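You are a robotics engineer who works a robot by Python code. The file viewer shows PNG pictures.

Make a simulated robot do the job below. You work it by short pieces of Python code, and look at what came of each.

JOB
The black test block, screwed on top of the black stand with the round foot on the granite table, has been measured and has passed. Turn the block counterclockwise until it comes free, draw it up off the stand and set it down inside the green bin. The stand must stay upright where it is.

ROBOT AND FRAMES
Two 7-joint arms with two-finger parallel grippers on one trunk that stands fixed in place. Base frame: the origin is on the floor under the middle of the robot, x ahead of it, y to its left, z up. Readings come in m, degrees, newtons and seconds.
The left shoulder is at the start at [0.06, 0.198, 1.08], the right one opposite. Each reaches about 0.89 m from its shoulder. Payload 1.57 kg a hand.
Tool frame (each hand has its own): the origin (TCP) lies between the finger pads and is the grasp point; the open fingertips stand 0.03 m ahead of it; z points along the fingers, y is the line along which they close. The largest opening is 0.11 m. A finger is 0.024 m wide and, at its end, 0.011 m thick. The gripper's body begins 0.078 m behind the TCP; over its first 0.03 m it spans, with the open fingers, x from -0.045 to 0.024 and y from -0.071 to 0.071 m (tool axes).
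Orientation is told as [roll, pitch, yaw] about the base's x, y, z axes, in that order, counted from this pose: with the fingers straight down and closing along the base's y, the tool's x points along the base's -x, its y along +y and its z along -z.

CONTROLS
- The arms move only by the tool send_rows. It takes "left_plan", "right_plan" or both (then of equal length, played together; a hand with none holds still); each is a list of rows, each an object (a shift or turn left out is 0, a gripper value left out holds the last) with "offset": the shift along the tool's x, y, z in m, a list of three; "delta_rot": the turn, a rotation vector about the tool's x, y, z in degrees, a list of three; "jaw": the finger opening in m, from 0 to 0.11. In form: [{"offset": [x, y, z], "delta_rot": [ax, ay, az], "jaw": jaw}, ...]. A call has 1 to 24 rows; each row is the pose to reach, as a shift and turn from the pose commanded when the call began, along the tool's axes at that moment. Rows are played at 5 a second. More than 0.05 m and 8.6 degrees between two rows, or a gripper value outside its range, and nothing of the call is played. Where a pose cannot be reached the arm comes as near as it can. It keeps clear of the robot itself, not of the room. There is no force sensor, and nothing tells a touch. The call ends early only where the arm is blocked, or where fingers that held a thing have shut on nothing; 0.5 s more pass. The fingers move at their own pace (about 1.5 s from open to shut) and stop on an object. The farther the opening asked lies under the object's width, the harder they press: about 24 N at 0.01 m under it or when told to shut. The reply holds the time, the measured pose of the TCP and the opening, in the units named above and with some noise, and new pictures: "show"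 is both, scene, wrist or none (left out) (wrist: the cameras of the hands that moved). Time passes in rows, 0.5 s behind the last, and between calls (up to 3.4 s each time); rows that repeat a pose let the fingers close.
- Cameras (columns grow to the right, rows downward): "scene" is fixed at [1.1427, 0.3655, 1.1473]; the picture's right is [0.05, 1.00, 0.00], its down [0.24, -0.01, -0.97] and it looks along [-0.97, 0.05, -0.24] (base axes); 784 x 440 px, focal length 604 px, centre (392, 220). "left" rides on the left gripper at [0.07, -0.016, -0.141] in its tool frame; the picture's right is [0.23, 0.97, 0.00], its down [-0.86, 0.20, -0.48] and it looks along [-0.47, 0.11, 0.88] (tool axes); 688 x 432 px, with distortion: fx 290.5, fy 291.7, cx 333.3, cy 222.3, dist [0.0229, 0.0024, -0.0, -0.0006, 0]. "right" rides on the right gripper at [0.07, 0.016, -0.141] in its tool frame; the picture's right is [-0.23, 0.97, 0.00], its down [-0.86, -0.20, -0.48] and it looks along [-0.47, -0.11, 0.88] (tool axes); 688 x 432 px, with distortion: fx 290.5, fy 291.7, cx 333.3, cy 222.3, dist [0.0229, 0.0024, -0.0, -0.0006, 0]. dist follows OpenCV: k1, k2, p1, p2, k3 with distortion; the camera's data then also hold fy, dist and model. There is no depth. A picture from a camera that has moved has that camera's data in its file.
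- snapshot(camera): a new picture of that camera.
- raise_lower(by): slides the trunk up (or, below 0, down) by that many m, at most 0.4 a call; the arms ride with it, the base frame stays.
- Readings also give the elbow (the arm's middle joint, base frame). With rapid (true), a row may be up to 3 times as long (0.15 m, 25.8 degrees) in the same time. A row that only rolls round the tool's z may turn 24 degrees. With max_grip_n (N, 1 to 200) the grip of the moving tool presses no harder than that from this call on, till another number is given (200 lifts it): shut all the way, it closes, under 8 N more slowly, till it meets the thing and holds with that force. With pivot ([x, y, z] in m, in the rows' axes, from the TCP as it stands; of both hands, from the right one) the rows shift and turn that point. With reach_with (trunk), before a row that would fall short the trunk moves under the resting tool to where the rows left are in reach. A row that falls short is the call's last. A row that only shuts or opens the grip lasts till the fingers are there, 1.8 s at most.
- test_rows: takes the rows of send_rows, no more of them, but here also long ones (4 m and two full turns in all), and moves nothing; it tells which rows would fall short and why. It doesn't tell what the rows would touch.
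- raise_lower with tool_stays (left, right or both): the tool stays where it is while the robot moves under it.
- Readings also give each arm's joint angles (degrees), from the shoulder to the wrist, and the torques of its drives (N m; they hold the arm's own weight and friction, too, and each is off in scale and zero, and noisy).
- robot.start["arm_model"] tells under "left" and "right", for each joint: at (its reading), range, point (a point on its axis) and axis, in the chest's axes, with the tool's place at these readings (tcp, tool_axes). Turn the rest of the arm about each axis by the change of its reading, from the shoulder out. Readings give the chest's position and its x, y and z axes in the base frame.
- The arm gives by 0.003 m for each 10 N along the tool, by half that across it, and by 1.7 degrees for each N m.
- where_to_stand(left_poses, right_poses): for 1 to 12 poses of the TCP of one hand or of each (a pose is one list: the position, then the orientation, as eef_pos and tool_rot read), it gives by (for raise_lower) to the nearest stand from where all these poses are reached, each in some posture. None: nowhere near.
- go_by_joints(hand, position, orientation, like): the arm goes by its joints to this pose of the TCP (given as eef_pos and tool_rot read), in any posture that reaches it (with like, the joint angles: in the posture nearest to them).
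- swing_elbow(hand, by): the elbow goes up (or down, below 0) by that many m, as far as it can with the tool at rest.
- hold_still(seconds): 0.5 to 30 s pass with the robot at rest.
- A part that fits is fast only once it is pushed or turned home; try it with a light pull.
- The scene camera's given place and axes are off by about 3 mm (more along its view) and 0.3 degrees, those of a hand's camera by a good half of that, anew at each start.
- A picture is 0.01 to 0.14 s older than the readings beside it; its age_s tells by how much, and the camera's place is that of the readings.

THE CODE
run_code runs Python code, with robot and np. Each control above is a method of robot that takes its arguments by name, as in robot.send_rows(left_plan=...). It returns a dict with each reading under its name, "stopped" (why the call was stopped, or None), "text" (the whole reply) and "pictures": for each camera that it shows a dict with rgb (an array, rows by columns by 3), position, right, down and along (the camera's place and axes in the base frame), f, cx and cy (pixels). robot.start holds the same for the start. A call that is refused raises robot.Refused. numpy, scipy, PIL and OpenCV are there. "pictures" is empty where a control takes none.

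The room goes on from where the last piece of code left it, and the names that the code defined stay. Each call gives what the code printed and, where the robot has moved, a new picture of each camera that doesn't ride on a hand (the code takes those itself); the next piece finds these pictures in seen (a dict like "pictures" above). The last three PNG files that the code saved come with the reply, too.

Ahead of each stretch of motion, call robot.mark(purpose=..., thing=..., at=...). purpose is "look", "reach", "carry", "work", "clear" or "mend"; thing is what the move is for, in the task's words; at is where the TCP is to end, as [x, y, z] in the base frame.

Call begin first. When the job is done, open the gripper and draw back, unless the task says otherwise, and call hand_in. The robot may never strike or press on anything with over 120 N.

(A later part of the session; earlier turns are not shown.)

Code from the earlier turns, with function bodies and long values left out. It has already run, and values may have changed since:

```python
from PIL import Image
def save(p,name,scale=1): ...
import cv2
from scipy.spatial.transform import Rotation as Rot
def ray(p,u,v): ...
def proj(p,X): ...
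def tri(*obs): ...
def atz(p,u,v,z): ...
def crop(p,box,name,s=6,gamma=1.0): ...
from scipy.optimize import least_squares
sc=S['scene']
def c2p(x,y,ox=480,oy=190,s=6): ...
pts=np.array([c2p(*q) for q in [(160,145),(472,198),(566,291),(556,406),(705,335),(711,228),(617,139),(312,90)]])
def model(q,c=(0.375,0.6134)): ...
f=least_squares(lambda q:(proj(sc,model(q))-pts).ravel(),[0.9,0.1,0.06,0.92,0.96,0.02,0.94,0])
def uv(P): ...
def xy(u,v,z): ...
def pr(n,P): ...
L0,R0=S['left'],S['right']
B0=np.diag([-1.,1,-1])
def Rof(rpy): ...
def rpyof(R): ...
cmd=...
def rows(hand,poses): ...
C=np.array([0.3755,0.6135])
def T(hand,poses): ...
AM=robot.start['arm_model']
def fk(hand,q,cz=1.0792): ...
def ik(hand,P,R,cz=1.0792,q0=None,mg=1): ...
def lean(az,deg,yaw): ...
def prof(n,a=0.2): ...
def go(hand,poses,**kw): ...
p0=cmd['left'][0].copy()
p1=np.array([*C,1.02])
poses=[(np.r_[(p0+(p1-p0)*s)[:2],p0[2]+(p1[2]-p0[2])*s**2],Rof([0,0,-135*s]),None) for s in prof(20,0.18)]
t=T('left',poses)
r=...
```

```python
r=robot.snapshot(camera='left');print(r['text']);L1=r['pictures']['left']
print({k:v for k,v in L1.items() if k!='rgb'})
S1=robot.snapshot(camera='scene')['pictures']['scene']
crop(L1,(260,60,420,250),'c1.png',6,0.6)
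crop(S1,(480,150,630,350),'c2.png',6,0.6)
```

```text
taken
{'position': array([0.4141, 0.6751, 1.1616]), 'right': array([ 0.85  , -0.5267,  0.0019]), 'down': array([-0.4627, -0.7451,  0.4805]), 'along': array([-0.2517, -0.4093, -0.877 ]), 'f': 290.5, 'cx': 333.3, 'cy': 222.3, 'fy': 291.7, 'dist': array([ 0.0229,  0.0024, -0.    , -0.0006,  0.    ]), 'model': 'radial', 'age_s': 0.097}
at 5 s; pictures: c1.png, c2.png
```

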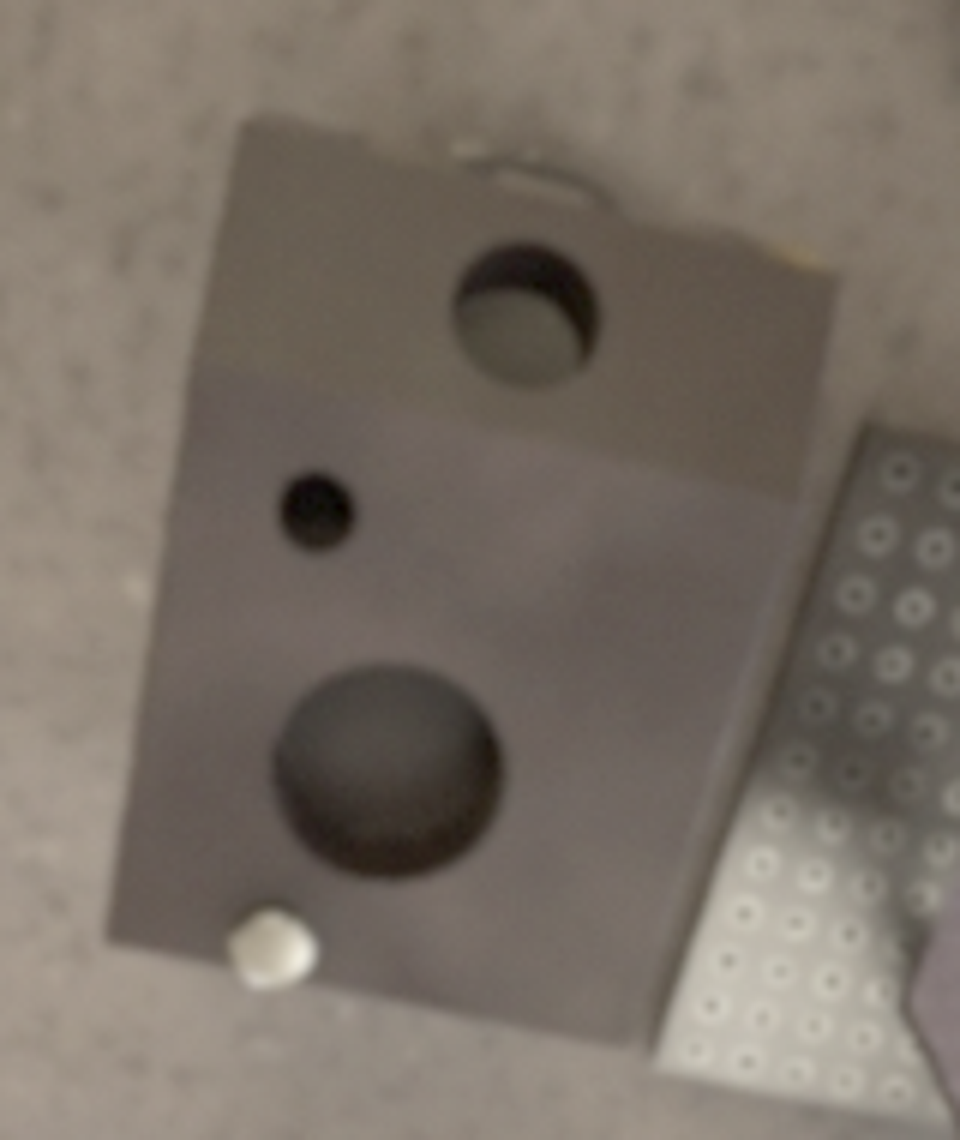

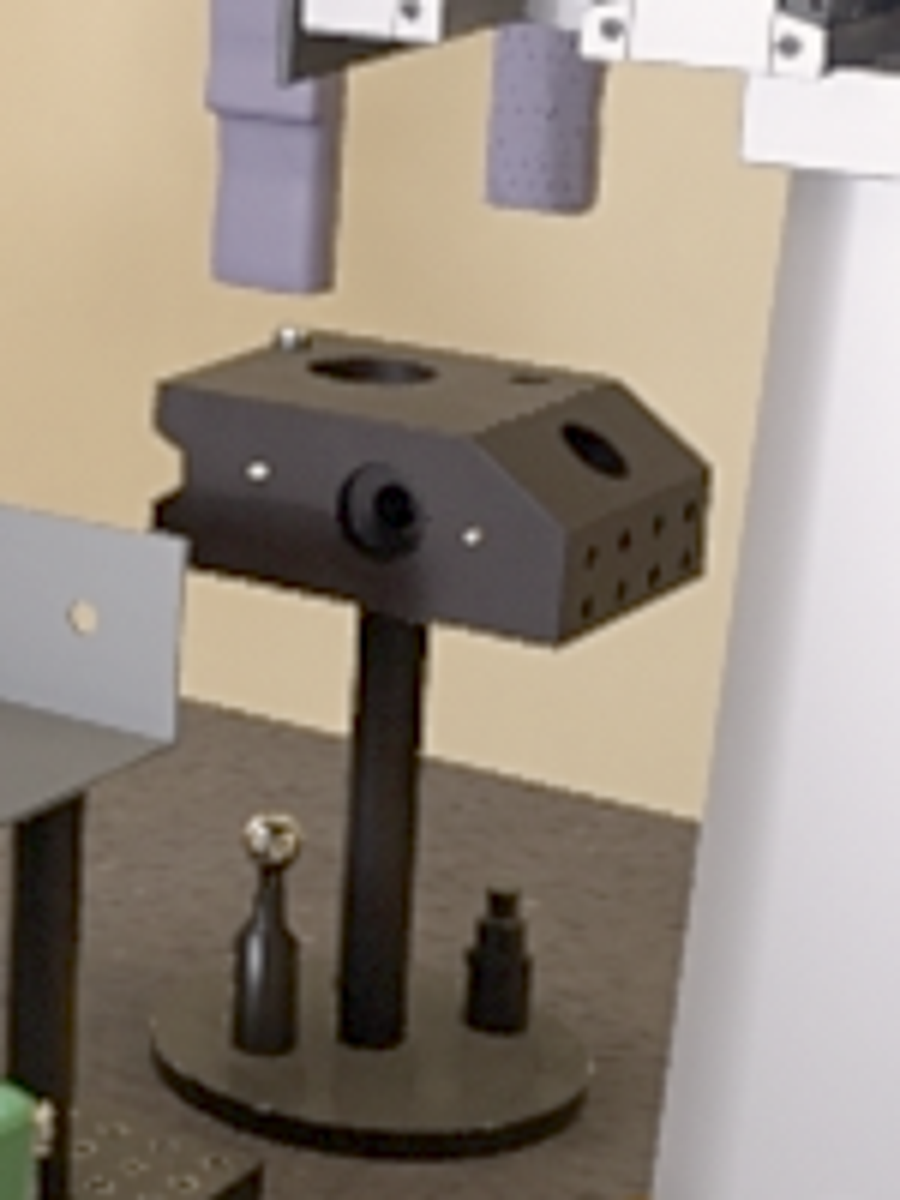

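```python
lp={0:(622,1043),1:(793,502),2:(838,272),5:(244,118),6:(193,362),7:(106,938)}
lp={k:c2p(*v,260,60,6) for k,v in lp.items()}
for k in lp: 
    X,e=tri((sc,*pts[k]),(L1,*lp[k]));print(k,X,e,uv(X))
def res(q):
    M=model(np.r_[q[:7],0],q[7:9])
    return np.r_[(proj(sc,M)+q[9:11]-pts).ravel(),(proj(L1,M[list(lp)])-np.array(list(lp.values()))).ravel(),q[9:11]*0.1]
f2=least_squares(res,np.r_[f.x[:7],C,0,0]);print(np.degrees(f2.x[0]),f2.x.round(4),f2.fun.round(1))
# fingertips
P=np.array([0.3768,0.6105,1.0212]);R=Rof([0.2,-0.2,-134.8])
def toc(q,ox=480,oy=150,s=6): return ((q-[ox,oy]+0.5)*s-0.5).round(0)
for sy in (1,-1):
    print(toc(proj(sc,[P+R@np.array([x,sy*y,0.03]) for x in (-.012,.012) for y in (.055,.066)])).tolist())
cb=f2.x[7:9]
print('axis if centred',toc(proj(sc,[[*cb,0.915],[*cb,0.81]])+f2.x[9:11]))
print('L0 foot',atz(L0,*c2p(462,392,270,200,8),0.806),atz(L0,*c2p(465,408,270,200,8),0.806))
```

```text
0 [0.3709 0.5584 0.9613] [0.0018, 0.0018] [0.657 0.133 0.961]
1 [0.4224 0.6116 0.9621] [0.0013, 0.0013] [0.731 0.134 0.962]
2 [0.4388 0.6273 0.9464] [0.0016, 0.0016] [0.754 0.133 0.946]
5 [0.3899 0.6764 0.9466] [0.0014, 0.0014] [0.754 0.203 0.947]
6 [0.3735 0.66   0.9628] [0.0012, 0.0012] [0.731 0.203 0.963]
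7 [0.3216 0.607  0.9621] [0.0026, 0.0026] [0.657 0.202 0.962]
45.260680180044794 [ 0.7899  0.0975  0.0701  0.9183  0.9587  0.0234  0.9429  0.3805  0.6183
 -1.7364 -3.0447] [-0.2 -0.3 -0.7  0.1  0.4  0.2  0.6  0.1 -0.5 -0.1  0.1 -0.2 -0.3  0.2
  0.7  0.1 -0.2 -0.1  0.5  0.2 -0.3 -0.1 -0.1  0.3  0.2 -0.4 -0.1  0.2
 -0.2 -0.3]
[[237.0, 290.0], [209.0, 298.0], [340.0, 306.0], [313.0, 314.0]]
[[481.0, 219.0], [503.0, 212.0], [579.0, 232.0], [600.0, 226.0]]
axis if centred [[ 423.  580.]
 [ 394. 1019.]]
L0 foot [0.3753 0.6139 0.806 ] [0.3789 0.6154 0.806 ]
at 5 s; pictures: none, as the robot has not moved
```

```python
from scipy.ndimage import map_coordinates,gaussian_filter
def avg(cam,n=6):
    ps=[robot.snapshot(camera=cam)['pictures'][cam] for _ in range(n)]
    p=dict(ps[-1]);p['rgb']=np.mean([q['rgb'].astype(float) for q in ps],0).round().astype(np.uint8)
    for k in('position','right','down','along'):p[k]=np.mean([q[k] for q in ps],0)
    return p
SA=avg('scene');LA=avg('left');print(LA['position'])
g=SA['rgb'].astype(float).mean(2)
post=[]
for v in list(range(257,272,2))+list(range(282,320,4)):
    row=g[v,533:556] if v<275 else g[v,532:555];u0=533 if v<275 else 532
    d=np.diff(row);i=d.argmin();j=d.argmax()
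    e=lambda k:(np.arange(k-1,k+2)*d[k-1:k+2]).sum()/d[k-1:k+2].sum()+0.5+u0
    post.append(((e(i)+e(j))/2,v));print(v,round((e(i)+e(j))/2,2),round(e(j)-e(i),2))
post=np.array(post)
footS=np.array([c2p(*q,480,150,6) for q in [(151,1030),(168,1066),(215,1094),(265,1110),(330,1123),(410,1129),(490,1123),(550,1105),(591,1068)]])
footL=np.array([c2p(*q,270,200,8) for q in [(230,405),(245,335),(290,268),(370,218),(460,203),(560,222),(640,275),(690,360),(695,430),(665,510),(255,485)]])
footL1=np.array([c2p(*q,260,60,6) for q in [(490,163),(545,174),(598,200)]])
fing=np.array([c2p(*q,480,150,6) for q in [(272.5,294),(542,213)]])
def pert(p,d):
    q=dict(p);M=np.array([p['right'],p['down'],p['along']]).T
    q['position']=p['position']+M@d[:3];M=M@Rot.from_rotvec(d[3:],degrees=True).as_matrix()
    q['right'],q['down'],q['along']=M.T;return q
def az(p,u,v,z):
    o,d=ray(p,u,v);return o+d*(z-o[2])/d[2]
def res3(q):
    s=pert(sc,q[13:19]);l0=pert(L0,q[19:25]);l1=pert(LA,q[19:25])
    M=model(np.r_[q[:7],0],q[7:9]);c=q[9:11];zf,rf=q[11:13]
    out=[(proj(s,M)-pts).ravel()/.4,(proj(l1,M[list(lp)])-np.array(list(lp.values()))).ravel()/.4]
    a,b=proj(s,[[*c,0.91],[*c,0.81]]);out.append((a[0]+(post[:,1]-a[1])*(b[0]-a[0])/(b[1]-a[1])-post[:,0])/.5)
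    for cam,ps,w in((s,footS,.0012),(l0,footL,.001),(l1,footL1,.001)):
        out.append([(np.linalg.norm(az(cam,*k,zf)[:2]-c)-rf)/w for k in ps])
    for sy,fp in zip((1,-1),fing):
        k=proj(s,[P+R@np.array([x,sy*y,0.03]) for x in (-.012,.012) for y in (.055,.066)])
        out.append([(k[:,0].mean()-fp[0])/.4,(k[:,1].max()-fp[1])/.8])
    out+= [q[13:19]/[.003,.003,.005,.3,.3,.3],q[19:25]/[.0017,.0017,.003,.17,.17,.17]]
    return np.concatenate(out)
f3=least_squares(res3,np.r_[f2.x[:9],C,0.805,0.05,np.zeros(12)],x_scale='jac')
q=f3.x;print(np.degrees(q[0]),q[:13].round(4),q[13:19].round(4),q[19:].round(4),np.abs(f3.fun).max())
print('sd',np.sqrt(np.diag(np.linalg.inv(f3.jac.T@f3.jac)))[:13].round(4))
print('block uv',uv([*q[7:9],0]),'post uv',uv([*q[9:11],0]))
dS,dL=q[13:19],q[19:25]
```

```text
[0.4141 0.6751 1.1616]
257 544.94 12.13
259 544.94 12.13
261 544.76 12.1
263 544.59 12.26
265 544.25 12.13
267 544.1 12.09
269 544.06 12.12
271 543.98 12.04
282 543.41 11.63
286 543.29 11.77
290 542.98 11.91
294 542.82 11.79
298 542.35 11.9
302 542.16 11.88
306 541.98 11.83
310 541.81 11.84
314 541.29 11.84
318 541.47 11.39
45.1441240190794 [0.7879 0.0972 0.0699 0.9176 0.9577 0.0234 0.9421 0.3774 0.618  0.3796
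 0.6112 0.8056 0.0475] [ 0.0011  0.0019  0.0075 -0.1639  0.1195 -0.0188] [-0.0014  0.0021  0.0025  0.2804 -0.29    0.0546] 2.188482358755266
sd [0.0031 0.0006 0.0005 0.0009 0.0008 0.0003 0.0009 0.0008 0.0004 0.0007
 0.0006 0.0012 0.0003]
block uv [0.704 0.17  0.   ] post uv [0.701 0.164 0.   ]
at 5 s; pictures: none, as the robot has not moved
```

```python
print(fk('left',[70.0,17.0,31.5,76.2,-24.4,76.5,-172.5])[0],fk('left',AM['left']['at'])[0])
def overlay(p,box,X,name,s=6,gamma=0.7,cam=None):
    crop(p,box,name,s,gamma);im=np.array(Image.open(name))
    for k in proj(cam or p,X):
        c=((k-np.array(box[:2])+0.5)*s-0.5).round().astype(int);cv2.circle(im,tuple(int(i) for i in c),3,(255,0,0),-1)
    Image.fromarray(im).save(name)
tips=lambda P,R:[P+R@np.array([x,sy*y,0.03]) for x in (-.012,.012) for y in (.055,.066) for sy in(1,-1)]
P0=np.array(robot.start['left_eef_pos']);Rs=Rof(robot.start['left_tool_rot'])
overlay(sc,(435,50,555,160),tips(P0,Rs),'c1.png',8)
overlay(SA,(500,150,600,215),tips(P,R),'c2.png',10)
overlay(LA,(200,130,470,260),tips(P,R),'c3.png',5)
for cam,PP,RR in((L0,P0,Rs),(LA,P,R)):
    print((RR.T@(cam['position']-PP)).round(4),(RR.T@cam['along']).round(4),(RR.T@cam['right']).round(4))
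```

```text
[0.37443846 0.61075245 1.02383162] [0.1855 0.577  1.0627]
[ 0.0702 -0.0148 -0.1415] [-0.4641  0.1105  0.8789] [ 0.2272  0.9739 -0.0024]
[ 0.0716 -0.0186 -0.1407] [-0.4647  0.1067  0.879 ] [2.252e-01 9.743e-01 7.000e-04]
at 5 s; pictures: c1.png, c2.png, c3.png
```

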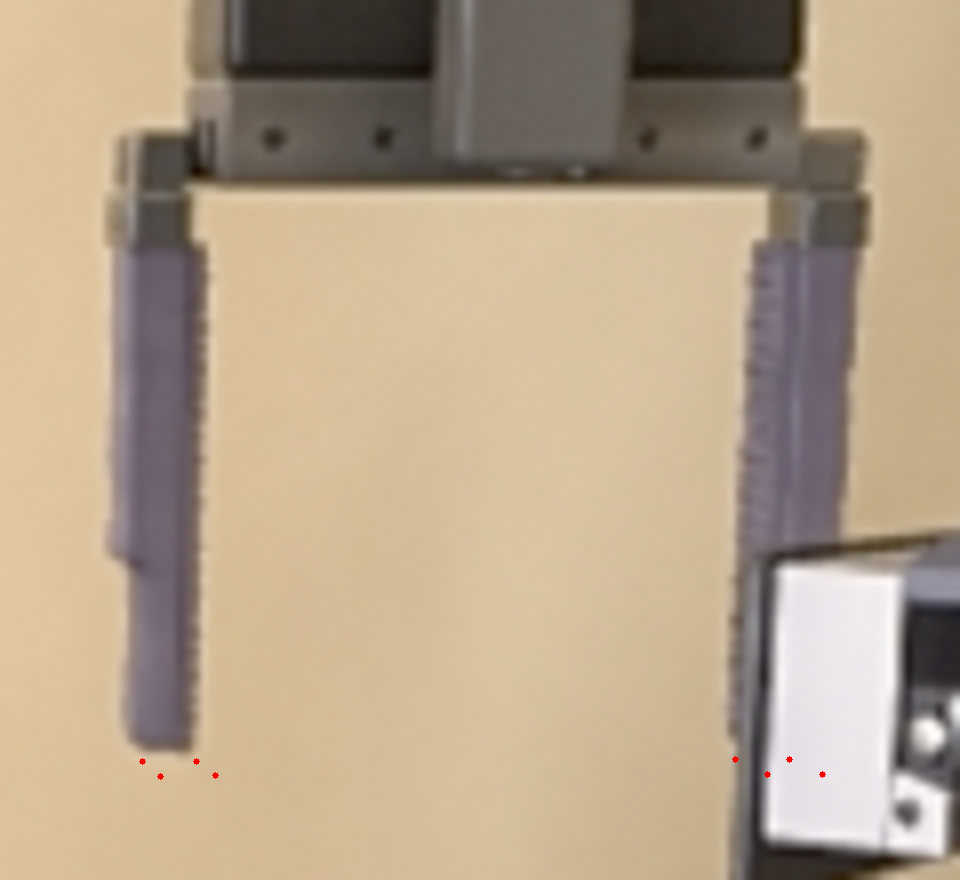

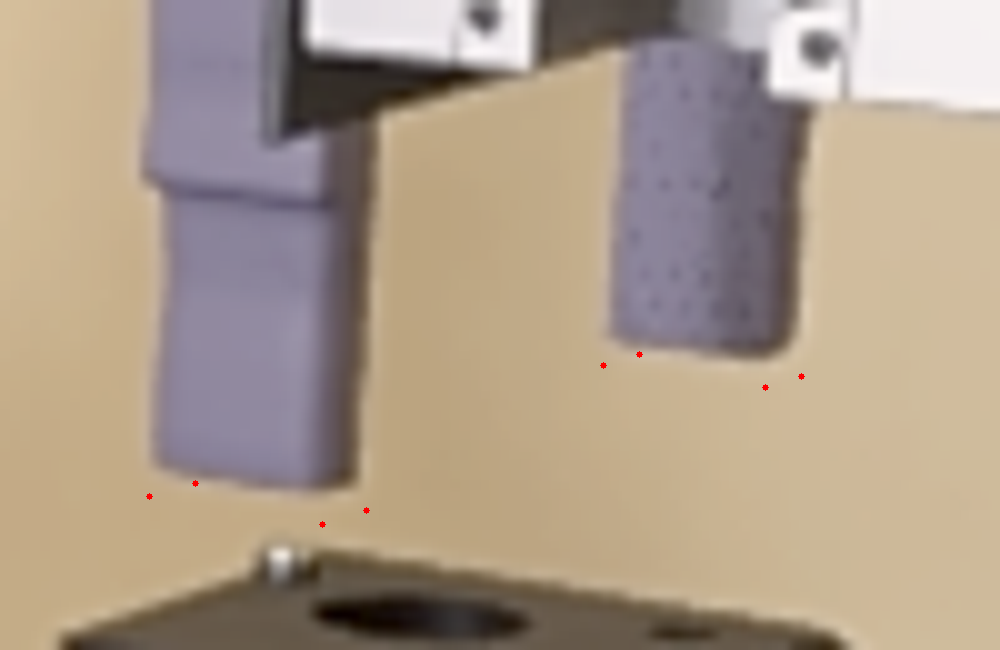

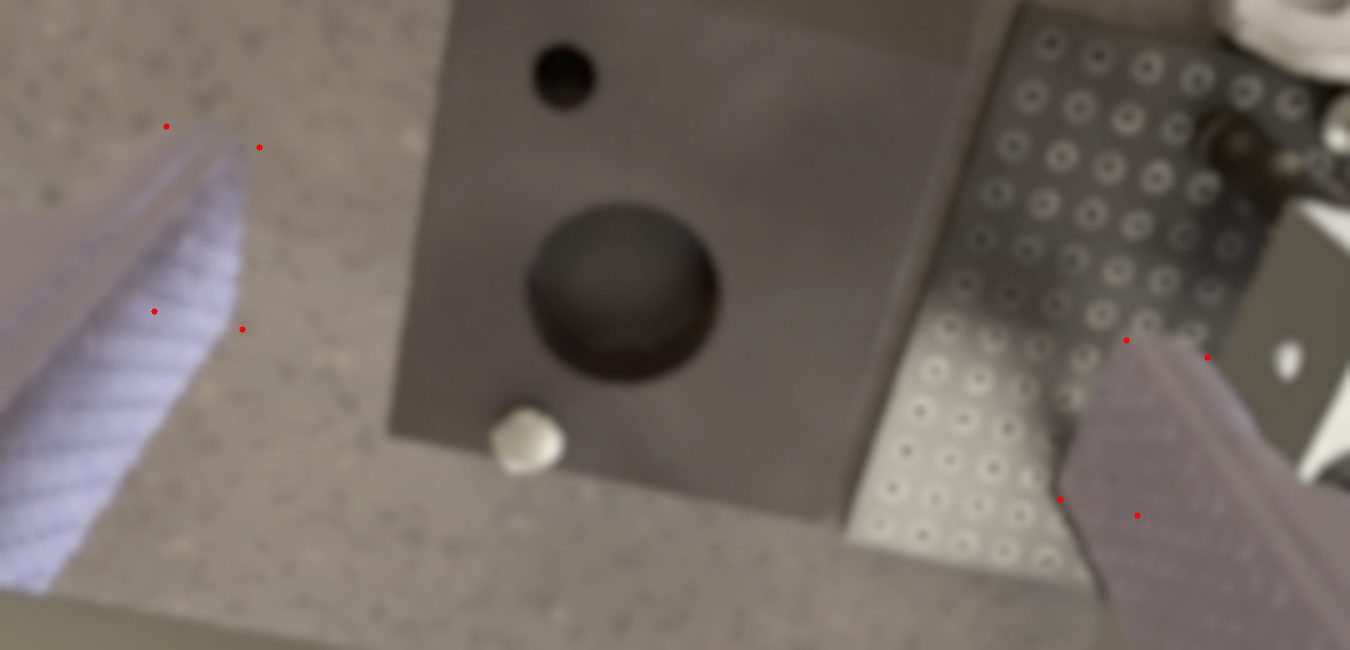

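```python
Mc=np.array([[0.227,0.974,0],[-0.856,0.1995,-0.477],[-0.4645,0.1083,0.879]]).T
U_,_,V_=np.linalg.svd(Mc);Mc=U_@V_
def tcp_from_cam(p):
    Rr=np.array([p['right'],p['down'],p['along']]).T@Mc.T
    return p['position']-Rr@np.array([0.07,-0.016,-0.141]),Rr
P,R=tcp_from_cam(LA);P0,Rs=tcp_from_cam(L0);print(P,rpyof(R),P0,rpyof(Rs))
fl=np.array([c2p(*k,200,130,5) for k in [(243,232),(1087,420)]])
def res4(q,cl=None):
    s=pert(sc,q[13:19]);l1=pert(LA,q[19:25])
    k=proj(s,[P0+Rs@np.array([x,-y,0.03]) for x in (-.012,.012) for y in (.055,.066)]);fp=c2p(158,750,435,50,8)
    o=[(k[:,0].mean()-fp[0])/.4,(k[:,1].max()-fp[1])/.8]
    m=np.array([proj(l1,[P+R@np.array([x,y,0.03]) for x in(-.012,.012)]).mean(0) for y in(-.055,.055)])
    o+=list((m.mean(0)-fl.mean(0))/0.8)
    if cl:o.append(((q[10]-q[8])-(q[9]-q[7]))/.0002)
    return np.r_[res3(q),o]
for cl in(False,True):
    f4=least_squares(res4,f3.x,x_scale='jac',args=(cl,));q=f4.x
    print(cl,round(f4.cost,1),np.degrees(q[0]),q[:13].round(4),q[13:19].round(4),q[19:].round(4))
    print('block uv',uv([*q[7:9],0]),'post uv',uv([*q[9:11],0]))
dS,dL=q[13:19],q[19:25]
```

```text
[0.37593951 0.61360584 1.0208896 ] [   0.15555738   -0.19990005 -134.90343857] [0.18663552 0.57985769 1.06114407] [-0.06641733  0.02746546  0.01395356]
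False 20.9 45.19650756664508 [0.7888 0.0971 0.0699 0.9176 0.958  0.0233 0.9421 0.3798 0.6197 0.3792
 0.6135 0.8048 0.048 ] [ 0.0016  0.0021  0.0055 -0.1185  0.2129  0.1827] [-0.001  -0.0011  0.0009  0.0096 -0.0837  0.02  ]
block uv [0.707 0.17  0.   ] post uv [0.702 0.166 0.   ]
True 33.3 45.31804670311435 [0.7909 0.0963 0.0693 0.9192 0.9589 0.0232 0.9434 0.3811 0.6195 0.3771
 0.6152 0.8054 0.048 ] [ 0.0027  0.0021  0.0102 -0.1529  0.248  -0.136 ] [-0.0003 -0.0012  0.0019  0.0862  0.0481 -0.0322]
block uv [0.708 0.169 0.   ] post uv [0.702 0.168 0.   ]
at 5 s; pictures: none, as the robot has not moved
```

```python
C=np.array([0.377,0.6157]);ZG=0.9525
robot.mark(purpose='reach',thing='black test block',at=[*C,ZG])
p0=cmd['left'][0].copy();p1=np.array([*C,ZG]);Rg=Rof([0,0,-134.8])
poses=[(p0+(p1-p0)*s,Rg,0.11-0.022*s) for s in prof(7,0.35)]+[(p1,Rg,0.0)]
r=go('left',poses)
S2=avg('scene',3);L2=avg('left',3);print(tcp_from_cam(L2)[0],rpyof(tcp_from_cam(L2)[1]))
crop(S2,(480,150,630,350),'c1.png',6,0.6);crop(L2,(0,0,688,432),'c2.png',2,0.7)
```

```text
t: 8.2
left_eef_pos: [0.3755, 0.6151, 0.9525]
left_tool_rot: [0.0, -0.1, -134.9]
left_opening: 0.0719
left_joint angles: [70.2, 20.9, 29.4, 81.8, -26.6, 67.5, -171.0]
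left_joint torques: [-4.41, -15.19, 3.78, -7.86, 0.21, -0.54, 0.06]
left_elbow: [0.1262, 0.4114, 1.2957]
right_eef_pos: [0.3865, 0.0623, 1.099]
right_tool_rot: [0.0, 0.1, 0.0]
right_opening: 0.1103
right_joint angles: [-45.3, 22.0, 0.5, 93.8, -14.3, 79.2, 50.4]
right_joint torques: [-3.17, -9.96, 2.43, -6.65, -0.05, -0.03, -0.06]
right_elbow: [0.1658, -0.1942, 1.3739]
left joints allow a turn about the tool's z of: [0.0, -360.0]
trunk travel left (down, up): [-0.528, 0.062]
chest position: [0.0005, 0.0016, 1.0788]
chest axes: [[1.0, 0.0001, -0.0008], [-0.0001, 1.0, -0.0015], [0.0008, 0.0015, 1.0]]
[0.3751088  0.61472524 0.95337572] [-4.54352618e-02 -2.31321605e-01 -1.34936982e+02]
at 8 s; pictures: scene, c1.png, c2.png
```

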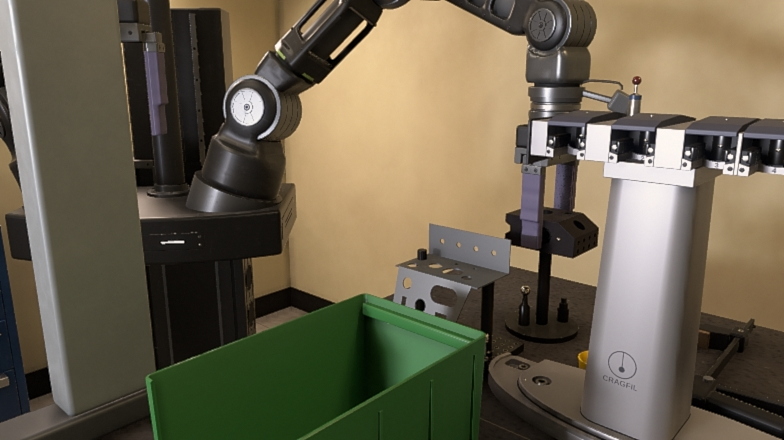

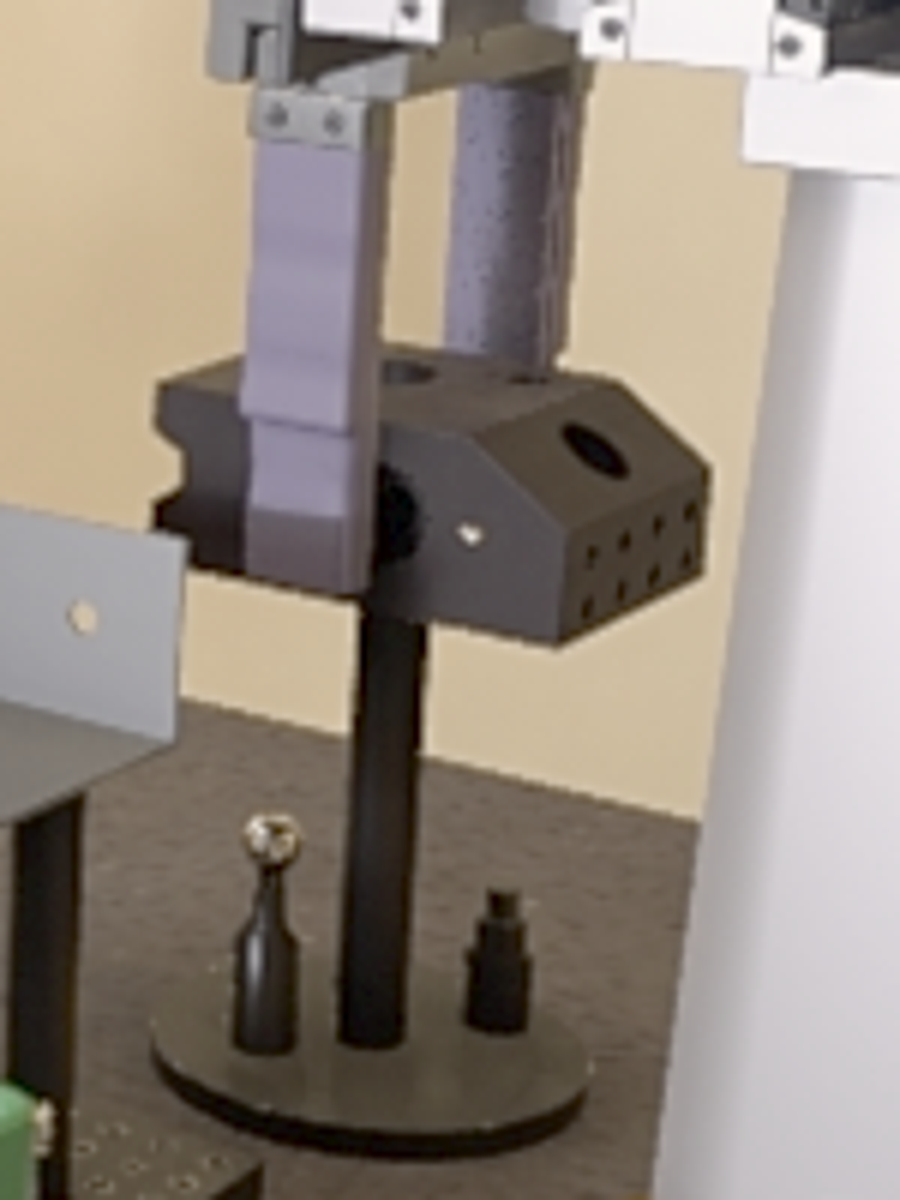

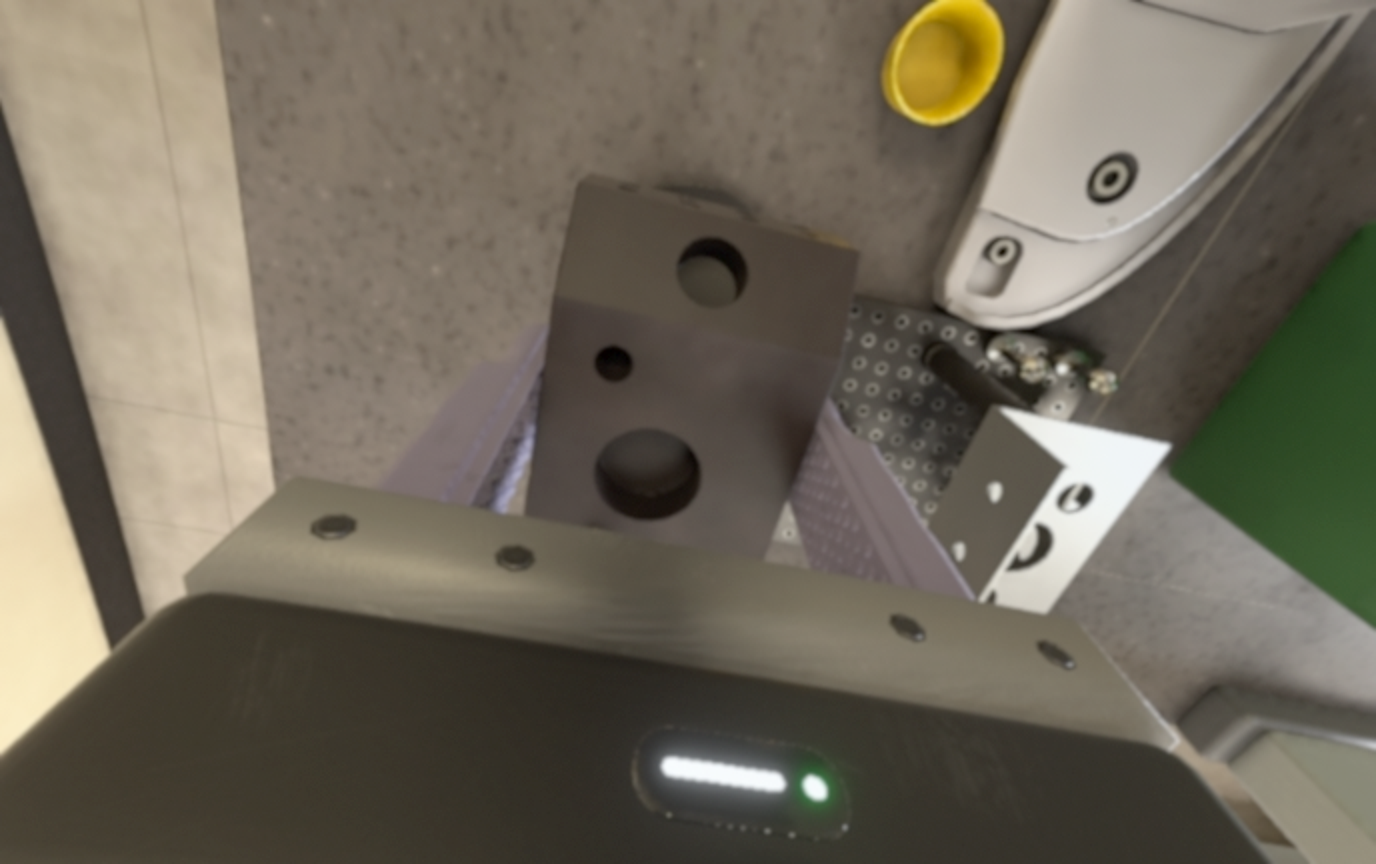

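```python
robot.mark(purpose='work',thing='black test block',at=[*C,ZG])
yaw=-134.8
poses=[(np.array([*C,ZG]),Rof([0,0,yaw+20*s]),None) for s in prof(4,0.3)];yaw+=20
r=go('left',poses)
def look():
    s=avg('scene',3);l=avg('left',3);t=tcp_from_cam(l);print('tcp cam',t[0].round(4),rpyof(t[1]).round(2))
    a=[np.array(Image.fromarray(((k['rgb']/255)**0.6*255).astype(np.uint8)).crop((480,150,630,350)).resize((750,1000),Image.BICUBIC)) for k in(SA,s)]
    Image.fromarray(np.hstack(a)).save('c1.png');crop(l,(0,0,688,432),'c2.png',2,0.7)
    for n,b in dict(ball=(517,283,534,326),stub=(555,296,572,324),post=(534,275,554,300),foot=(515,330,570,346)).items():
        A=SA['rgb'].mean(2).astype(np.float32);B=s['rgb'].mean(2).astype(np.float32)
        W=np.array([[1,0,b[0]],[0,1,b[1]]],np.float32)
        try:
            cc,W=cv2.findTransformECC(A[b[1]:b[3],b[0]:b[2]],B,W,cv2.MOTION_TRANSLATION,(3,50,1e-5),None,3);print(n,round(cc,3),(W[:,2]-b[:2]).round(2))
        except Exception as e:print(n,'no match')
    return s,l
S3,L3=look()
```

```text
t: 9.3
left_eef_pos: [0.3767, 0.6138, 0.9533]
left_tool_rot: [0.0, -0.2, -115.2]
left_opening: 0.0719
left_joint angles: [67.7, 20.6, 26.1, 81.6, -25.1, 67.3, -151.9]
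left_joint torques: [-2.3, -15.32, 1.68, -7.34, -0.35, 0.35, 0.15]
left_elbow: [0.1266, 0.4091, 1.2986]
right_eef_pos: [0.3869, 0.0623, 1.0989]
right_tool_rot: [0.0, 0.1, 0.0]
right_opening: 0.1103
right_joint angles: [-45.4, 22.0, 0.6, 93.9, -14.3, 79.2, 50.5]
right_joint torques: [-3.28, -10.17, 2.49, -6.6, -0.03, -0.04, -0.03]
right_elbow: [0.1632, -0.192, 1.3739]
left joints allow a turn about the tool's z of: [20.0, -340.0]
trunk travel left (down, up): [-0.528, 0.062]
chest position: [0.0017, 0.0023, 1.0786]
chest axes: [[1.0, -0.0002, -0.0014], [0.0002, 1.0, -0.0014], [0.0014, 0.0014, 1.0]]
tcp cam [0.3771 0.6156 0.9533] [-1.0000e-02 -3.4000e-01 -1.1502e+02]
ball 0.939 [2.72 1.73]
stub 0.995 [ 0.51 -0.33]
post 0.996 [1.86 0.69]
foot 0.971 [1.28 0.61]
at 9 s; pictures: scene, c1.png, c2.png
```

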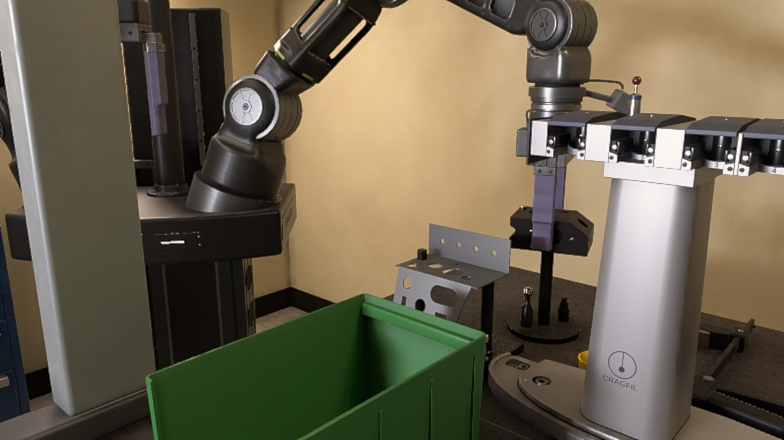

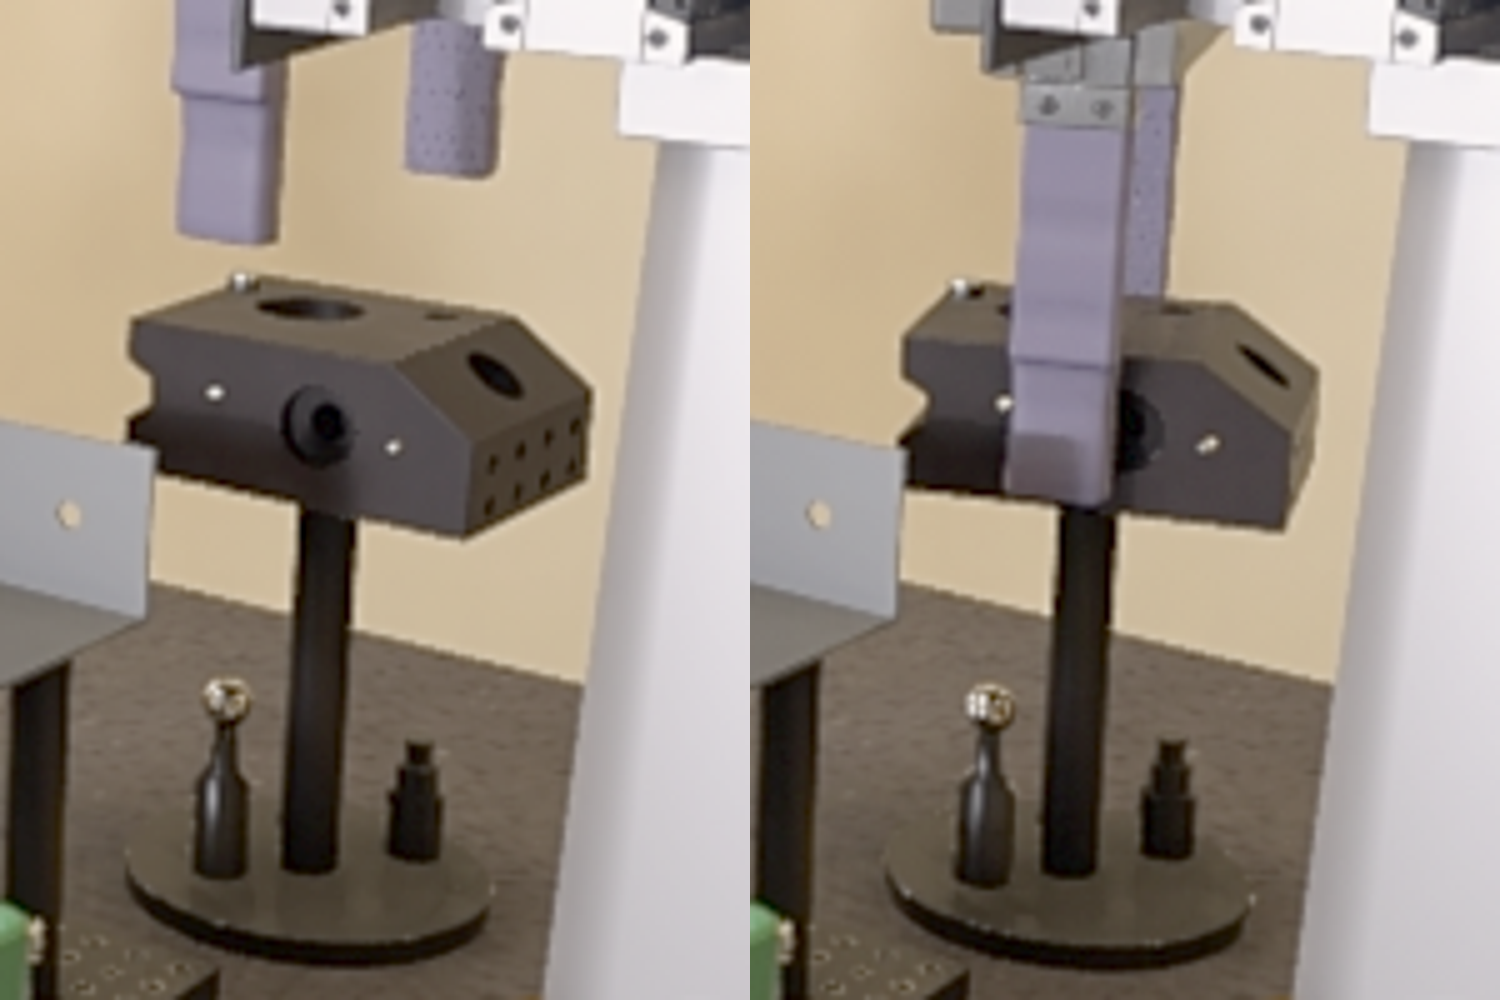

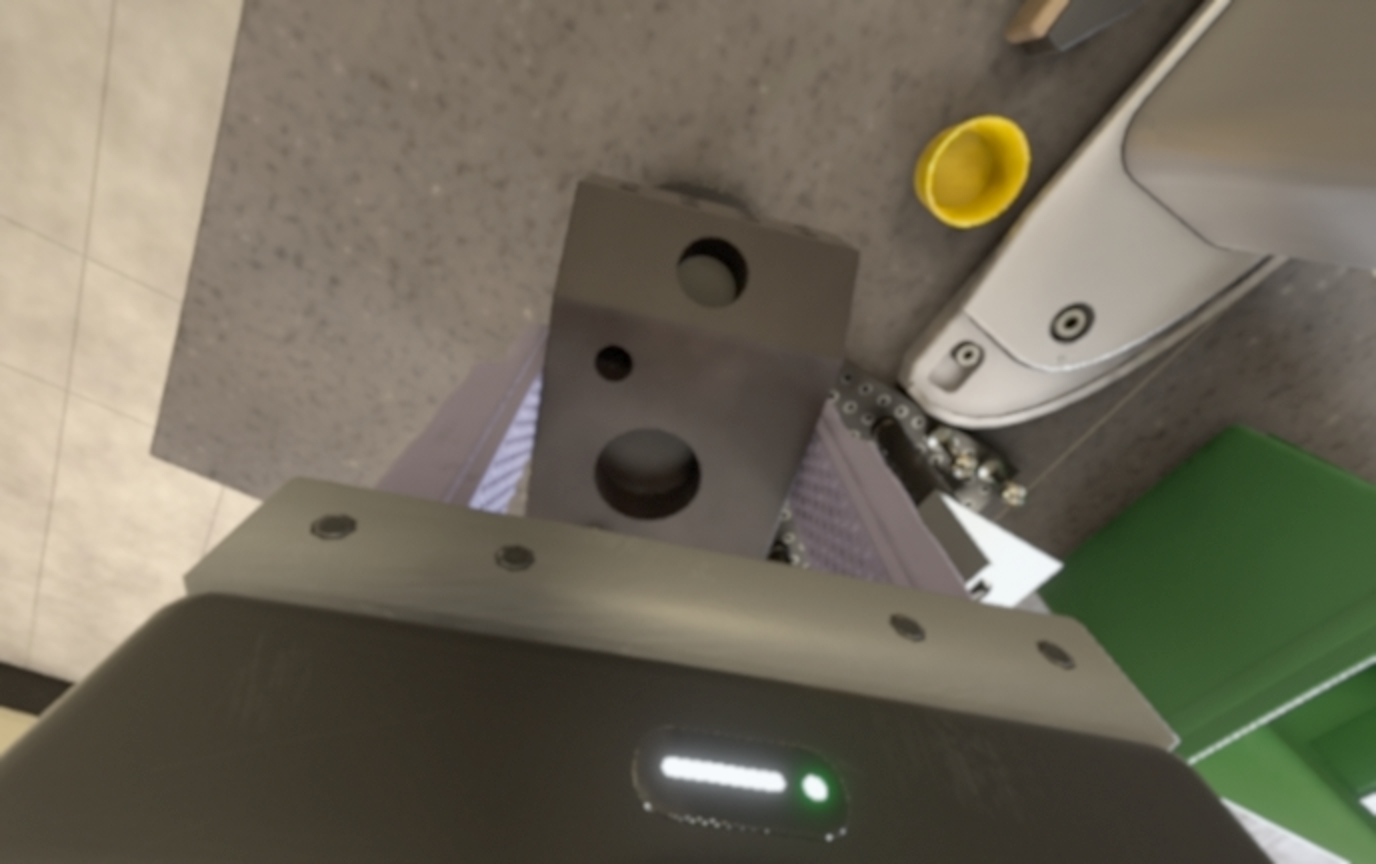

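```python
scP=pert(sc,dS)
c0=np.array([0.3785,0.6141]);zf=0.805
ballb=az(scP,*c2p(265,1042,480,150),zf);stubb=az(scP,*c2p(497,1021,480,150),zf);postb=az(scP,*c2p(371,1036,480,150),zf)
print(ballb,stubb,postb)
l0=pert(L0,dL);print(az(l0,*c2p(345,395,270,200,8),zf),az(l0,*c2p(617,415,270,200,8),zf),az(l0,*c2p(465,410,270,200,8),zf))
def pred(th,dx,dy):
    Rz=Rot.from_euler('z',th,degrees=True).as_matrix()
    X=np.array([ballb+[0,0,.025],stubb+[0,0,.015],postb+[0,0,.055]])
    Y=(X-postb)@Rz.T+postb+[dx,dy,0]
    return proj(scP,Y)-proj(scP,X)
for th in(0,5,10,15,20):print(th,pred(th,0.002,0.002).round(2).tolist())
a=[np.array(Image.fromarray((np.clip((k['rgb']/120),0,1)**0.7*255).astype(np.uint8)).crop((500,280,585,348)).resize((850,680),Image.BICUBIC)) for k in(SA,avg('scene',8))]
Image.fromarray(np.vstack(a)).save('c1.png')
```

```text
[0.37613301 0.59196768 0.805     ] [0.36691414 0.64888667 0.805     ] [0.3739555  0.61717304 0.805     ]
[0.37952927 0.59067239 0.805     ] [0.37162884 0.64565618 0.805     ] [0.37752251 0.61519102 0.805     ]
0 [[1.85, 0.54], [1.9, 0.53], [1.9, 0.49]]
5 [[2.5, 1.15], [0.72, -0.22], [1.9, 0.49]]
10 [[3.28, 1.76], [-0.6, -0.95], [1.9, 0.49]]
15 [[4.19, 2.35], [-2.05, -1.65], [1.9, 0.49]]
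20 [[5.22, 2.92], [-3.62, -2.3], [1.9, 0.49]]
at 9 s; pictures: c1.png
```

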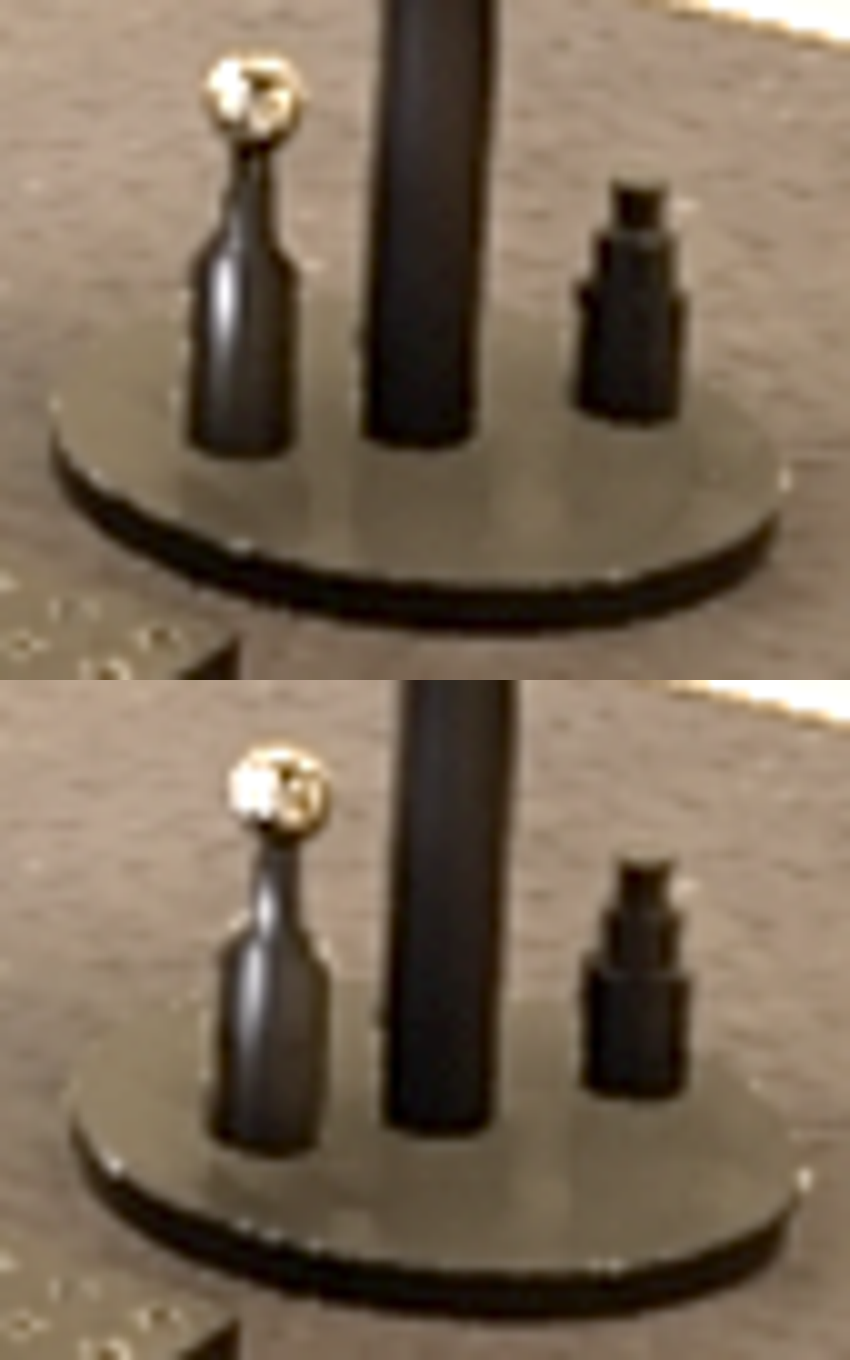

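```python
for pitch in (-90,-70,-55):
  for yw in (55,68,80):
    for flip in (0,180):
        Rr=Rof([0,pitch,yw])@Rot.from_euler('z',flip,degrees=True).as_matrix()
        Pp=np.array([0.38,0.616,0.885])-Rr[:,2]*0.018
        print(pitch,yw,flip,robot.where_to_stand(right_poses=[[*Pp,*rpyof(Rr)]])['text'],end=' | ')
  print()
def postu(s):
    g=s['rgb'].astype(float).mean(2);o=[]
    for v in range(260,272):
        d=np.diff(g[v,530:562]);i=d.argmin();j=d.argmax()
        e=lambda k:(np.arange(k-1,k+2)*d[k-1:k+2]).sum()/d[k-1:k+2].sum()+0.5+530
        o.append(((e(i)+e(j))/2,v))
    return np.mean(o,0)
OBS=[]
def addobs(s,l):
    Pt,Rt=tcp_from_cam(l);o,d=ray(scP,*postu(s));n=np.cross(d,[0,0,1]);n/=np.linalg.norm(n)
    a=n@Rt[:,:2];b=n@(o-Pt-Rt[:,2]*0.06);OBS.append((a,b));print(a.round(3),round(b*1000,2))
addobs(S2,L2);addobs(S3,L3)
print(np.linalg.lstsq(np.array([o[0] for o in OBS]),np.array([o[1] for o in OBS]),rcond=None)[0])
Pt,Rt=tcp_from_cam(L2)
for c in([0.3792,0.6135],[0.3771,0.6152],[0.38,0.6196]):print(Rt.T@(np.r_[c,Pt[2]]-Pt))
```

```text
solution.py:74: UserWarning: Gimbal lock detected. Setting third angle to zero since it is not possible to uniquely determine all angles.
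-90 55 0 by: None | -90 55 180 by: None | -90 68 0 by: -0.2 | -90 68 180 by: -0.2 | -90 80 0 by: None | -90 80 180 by: None | 
-70 55 0 by: None | -70 55 180 by: None | -70 68 0 by: None | -70 68 180 by: None | -70 80 0 by: None | -70 80 180 by: None | 
-55 55 0 by: None | -55 55 180 by: None | -55 68 0 by: None | -55 68 180 by: None | -55 80 0 by: None | -55 80 180 by: None | 
[ 0.892 -0.453] 0.94
[ 0.993 -0.118] 2.22
[0.00259659 0.00304494]
[ 2.02238528e-03  3.76136610e-03 -1.09591582e-05]
[ 1.74254451e-03  1.07413364e-03 -7.75844440e-06]
[ 6.90576323e-03  1.90595510e-05 -2.74528644e-05]
at 9 s; pictures: scene
```

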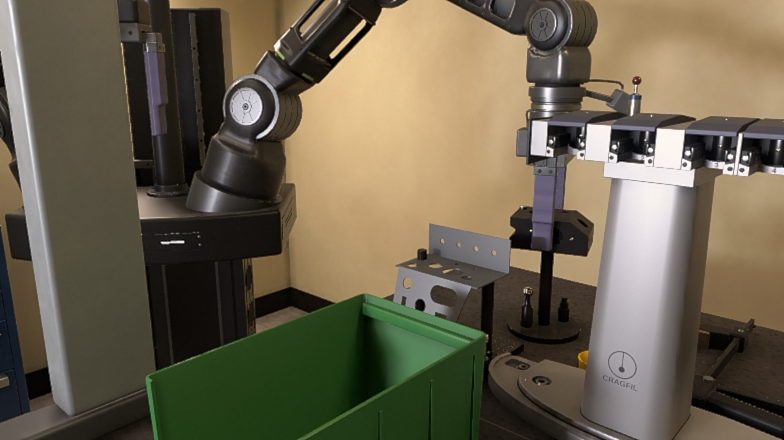

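```python
e=np.array([0.0025,0.003,0])
AX=(cmd['left'][0]+cmd['left'][1]@e)[:2]
def tp(y,z): 
    Rr=Rof([0,0,y]);return (np.r_[AX,z]-Rr@e,Rr,None)
zp=ZG-0.002
poses=[tp(yaw+2,zp)]+[tp(yaw+2+48*s,zp) for s in prof(6,0.3)];yaw+=50
robot.mark(purpose='work',thing='black test block',at=poses[-1][0].tolist())
r=go('left',poses)
S4,L4=look();addobs(S4,L4)
print(np.linalg.lstsq(np.array([o[0] for o in OBS]),np.array([o[1] for o in OBS]),rcond=None)[0])
```

```text
t: 11.1
left_eef_pos: [0.3784, 0.6097, 0.9541]
left_tool_rot: [0.0, -0.2, -65.0]
left_opening: 0.0719
left_joint angles: [61.3, 19.6, 18.1, 81.9, -21.8, 66.2, -103.4]
left_joint torques: [-1.54, -13.84, -0.31, -7.27, -1.23, -0.66, 0.13]
left_elbow: [0.1328, 0.3999, 1.3009]
right_eef_pos: [0.3868, 0.062, 1.099]
right_tool_rot: [0.0, 0.1, 0.0]
right_opening: 0.1103
right_joint angles: [-45.4, 22.2, 0.6, 93.7, -14.3, 79.2, 50.5]
right_joint torques: [-3.09, -10.3, 2.5, -6.97, -0.1, 0.09, -0.08]
right_elbow: [0.1658, -0.1889, 1.3703]
left joints allow a turn about the tool's z of: [70.0, -290.0]
trunk travel left (down, up): [-0.528, 0.062]
chest position: [0.002, 0.0014, 1.079]
chest axes: [[1.0, -0.0001, -0.001], [0.0001, 1.0, -0.0006], [0.001, 0.0006, 1.0]]
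tcp cam [0.3794 0.611  0.9532] [-3.000e-02 -1.800e-01 -6.501e+01]
ball 0.969 [4.03 1.11]
stub 0.996 [ 1.03 -0.55]
post 0.993 [2.82 0.97]
foot 0.953 [2.66 0.44]
[0.728 0.686] 7.06
[0.00359688 0.00614458]
at 11 s; pictures: scene, c1.png, c2.png
```

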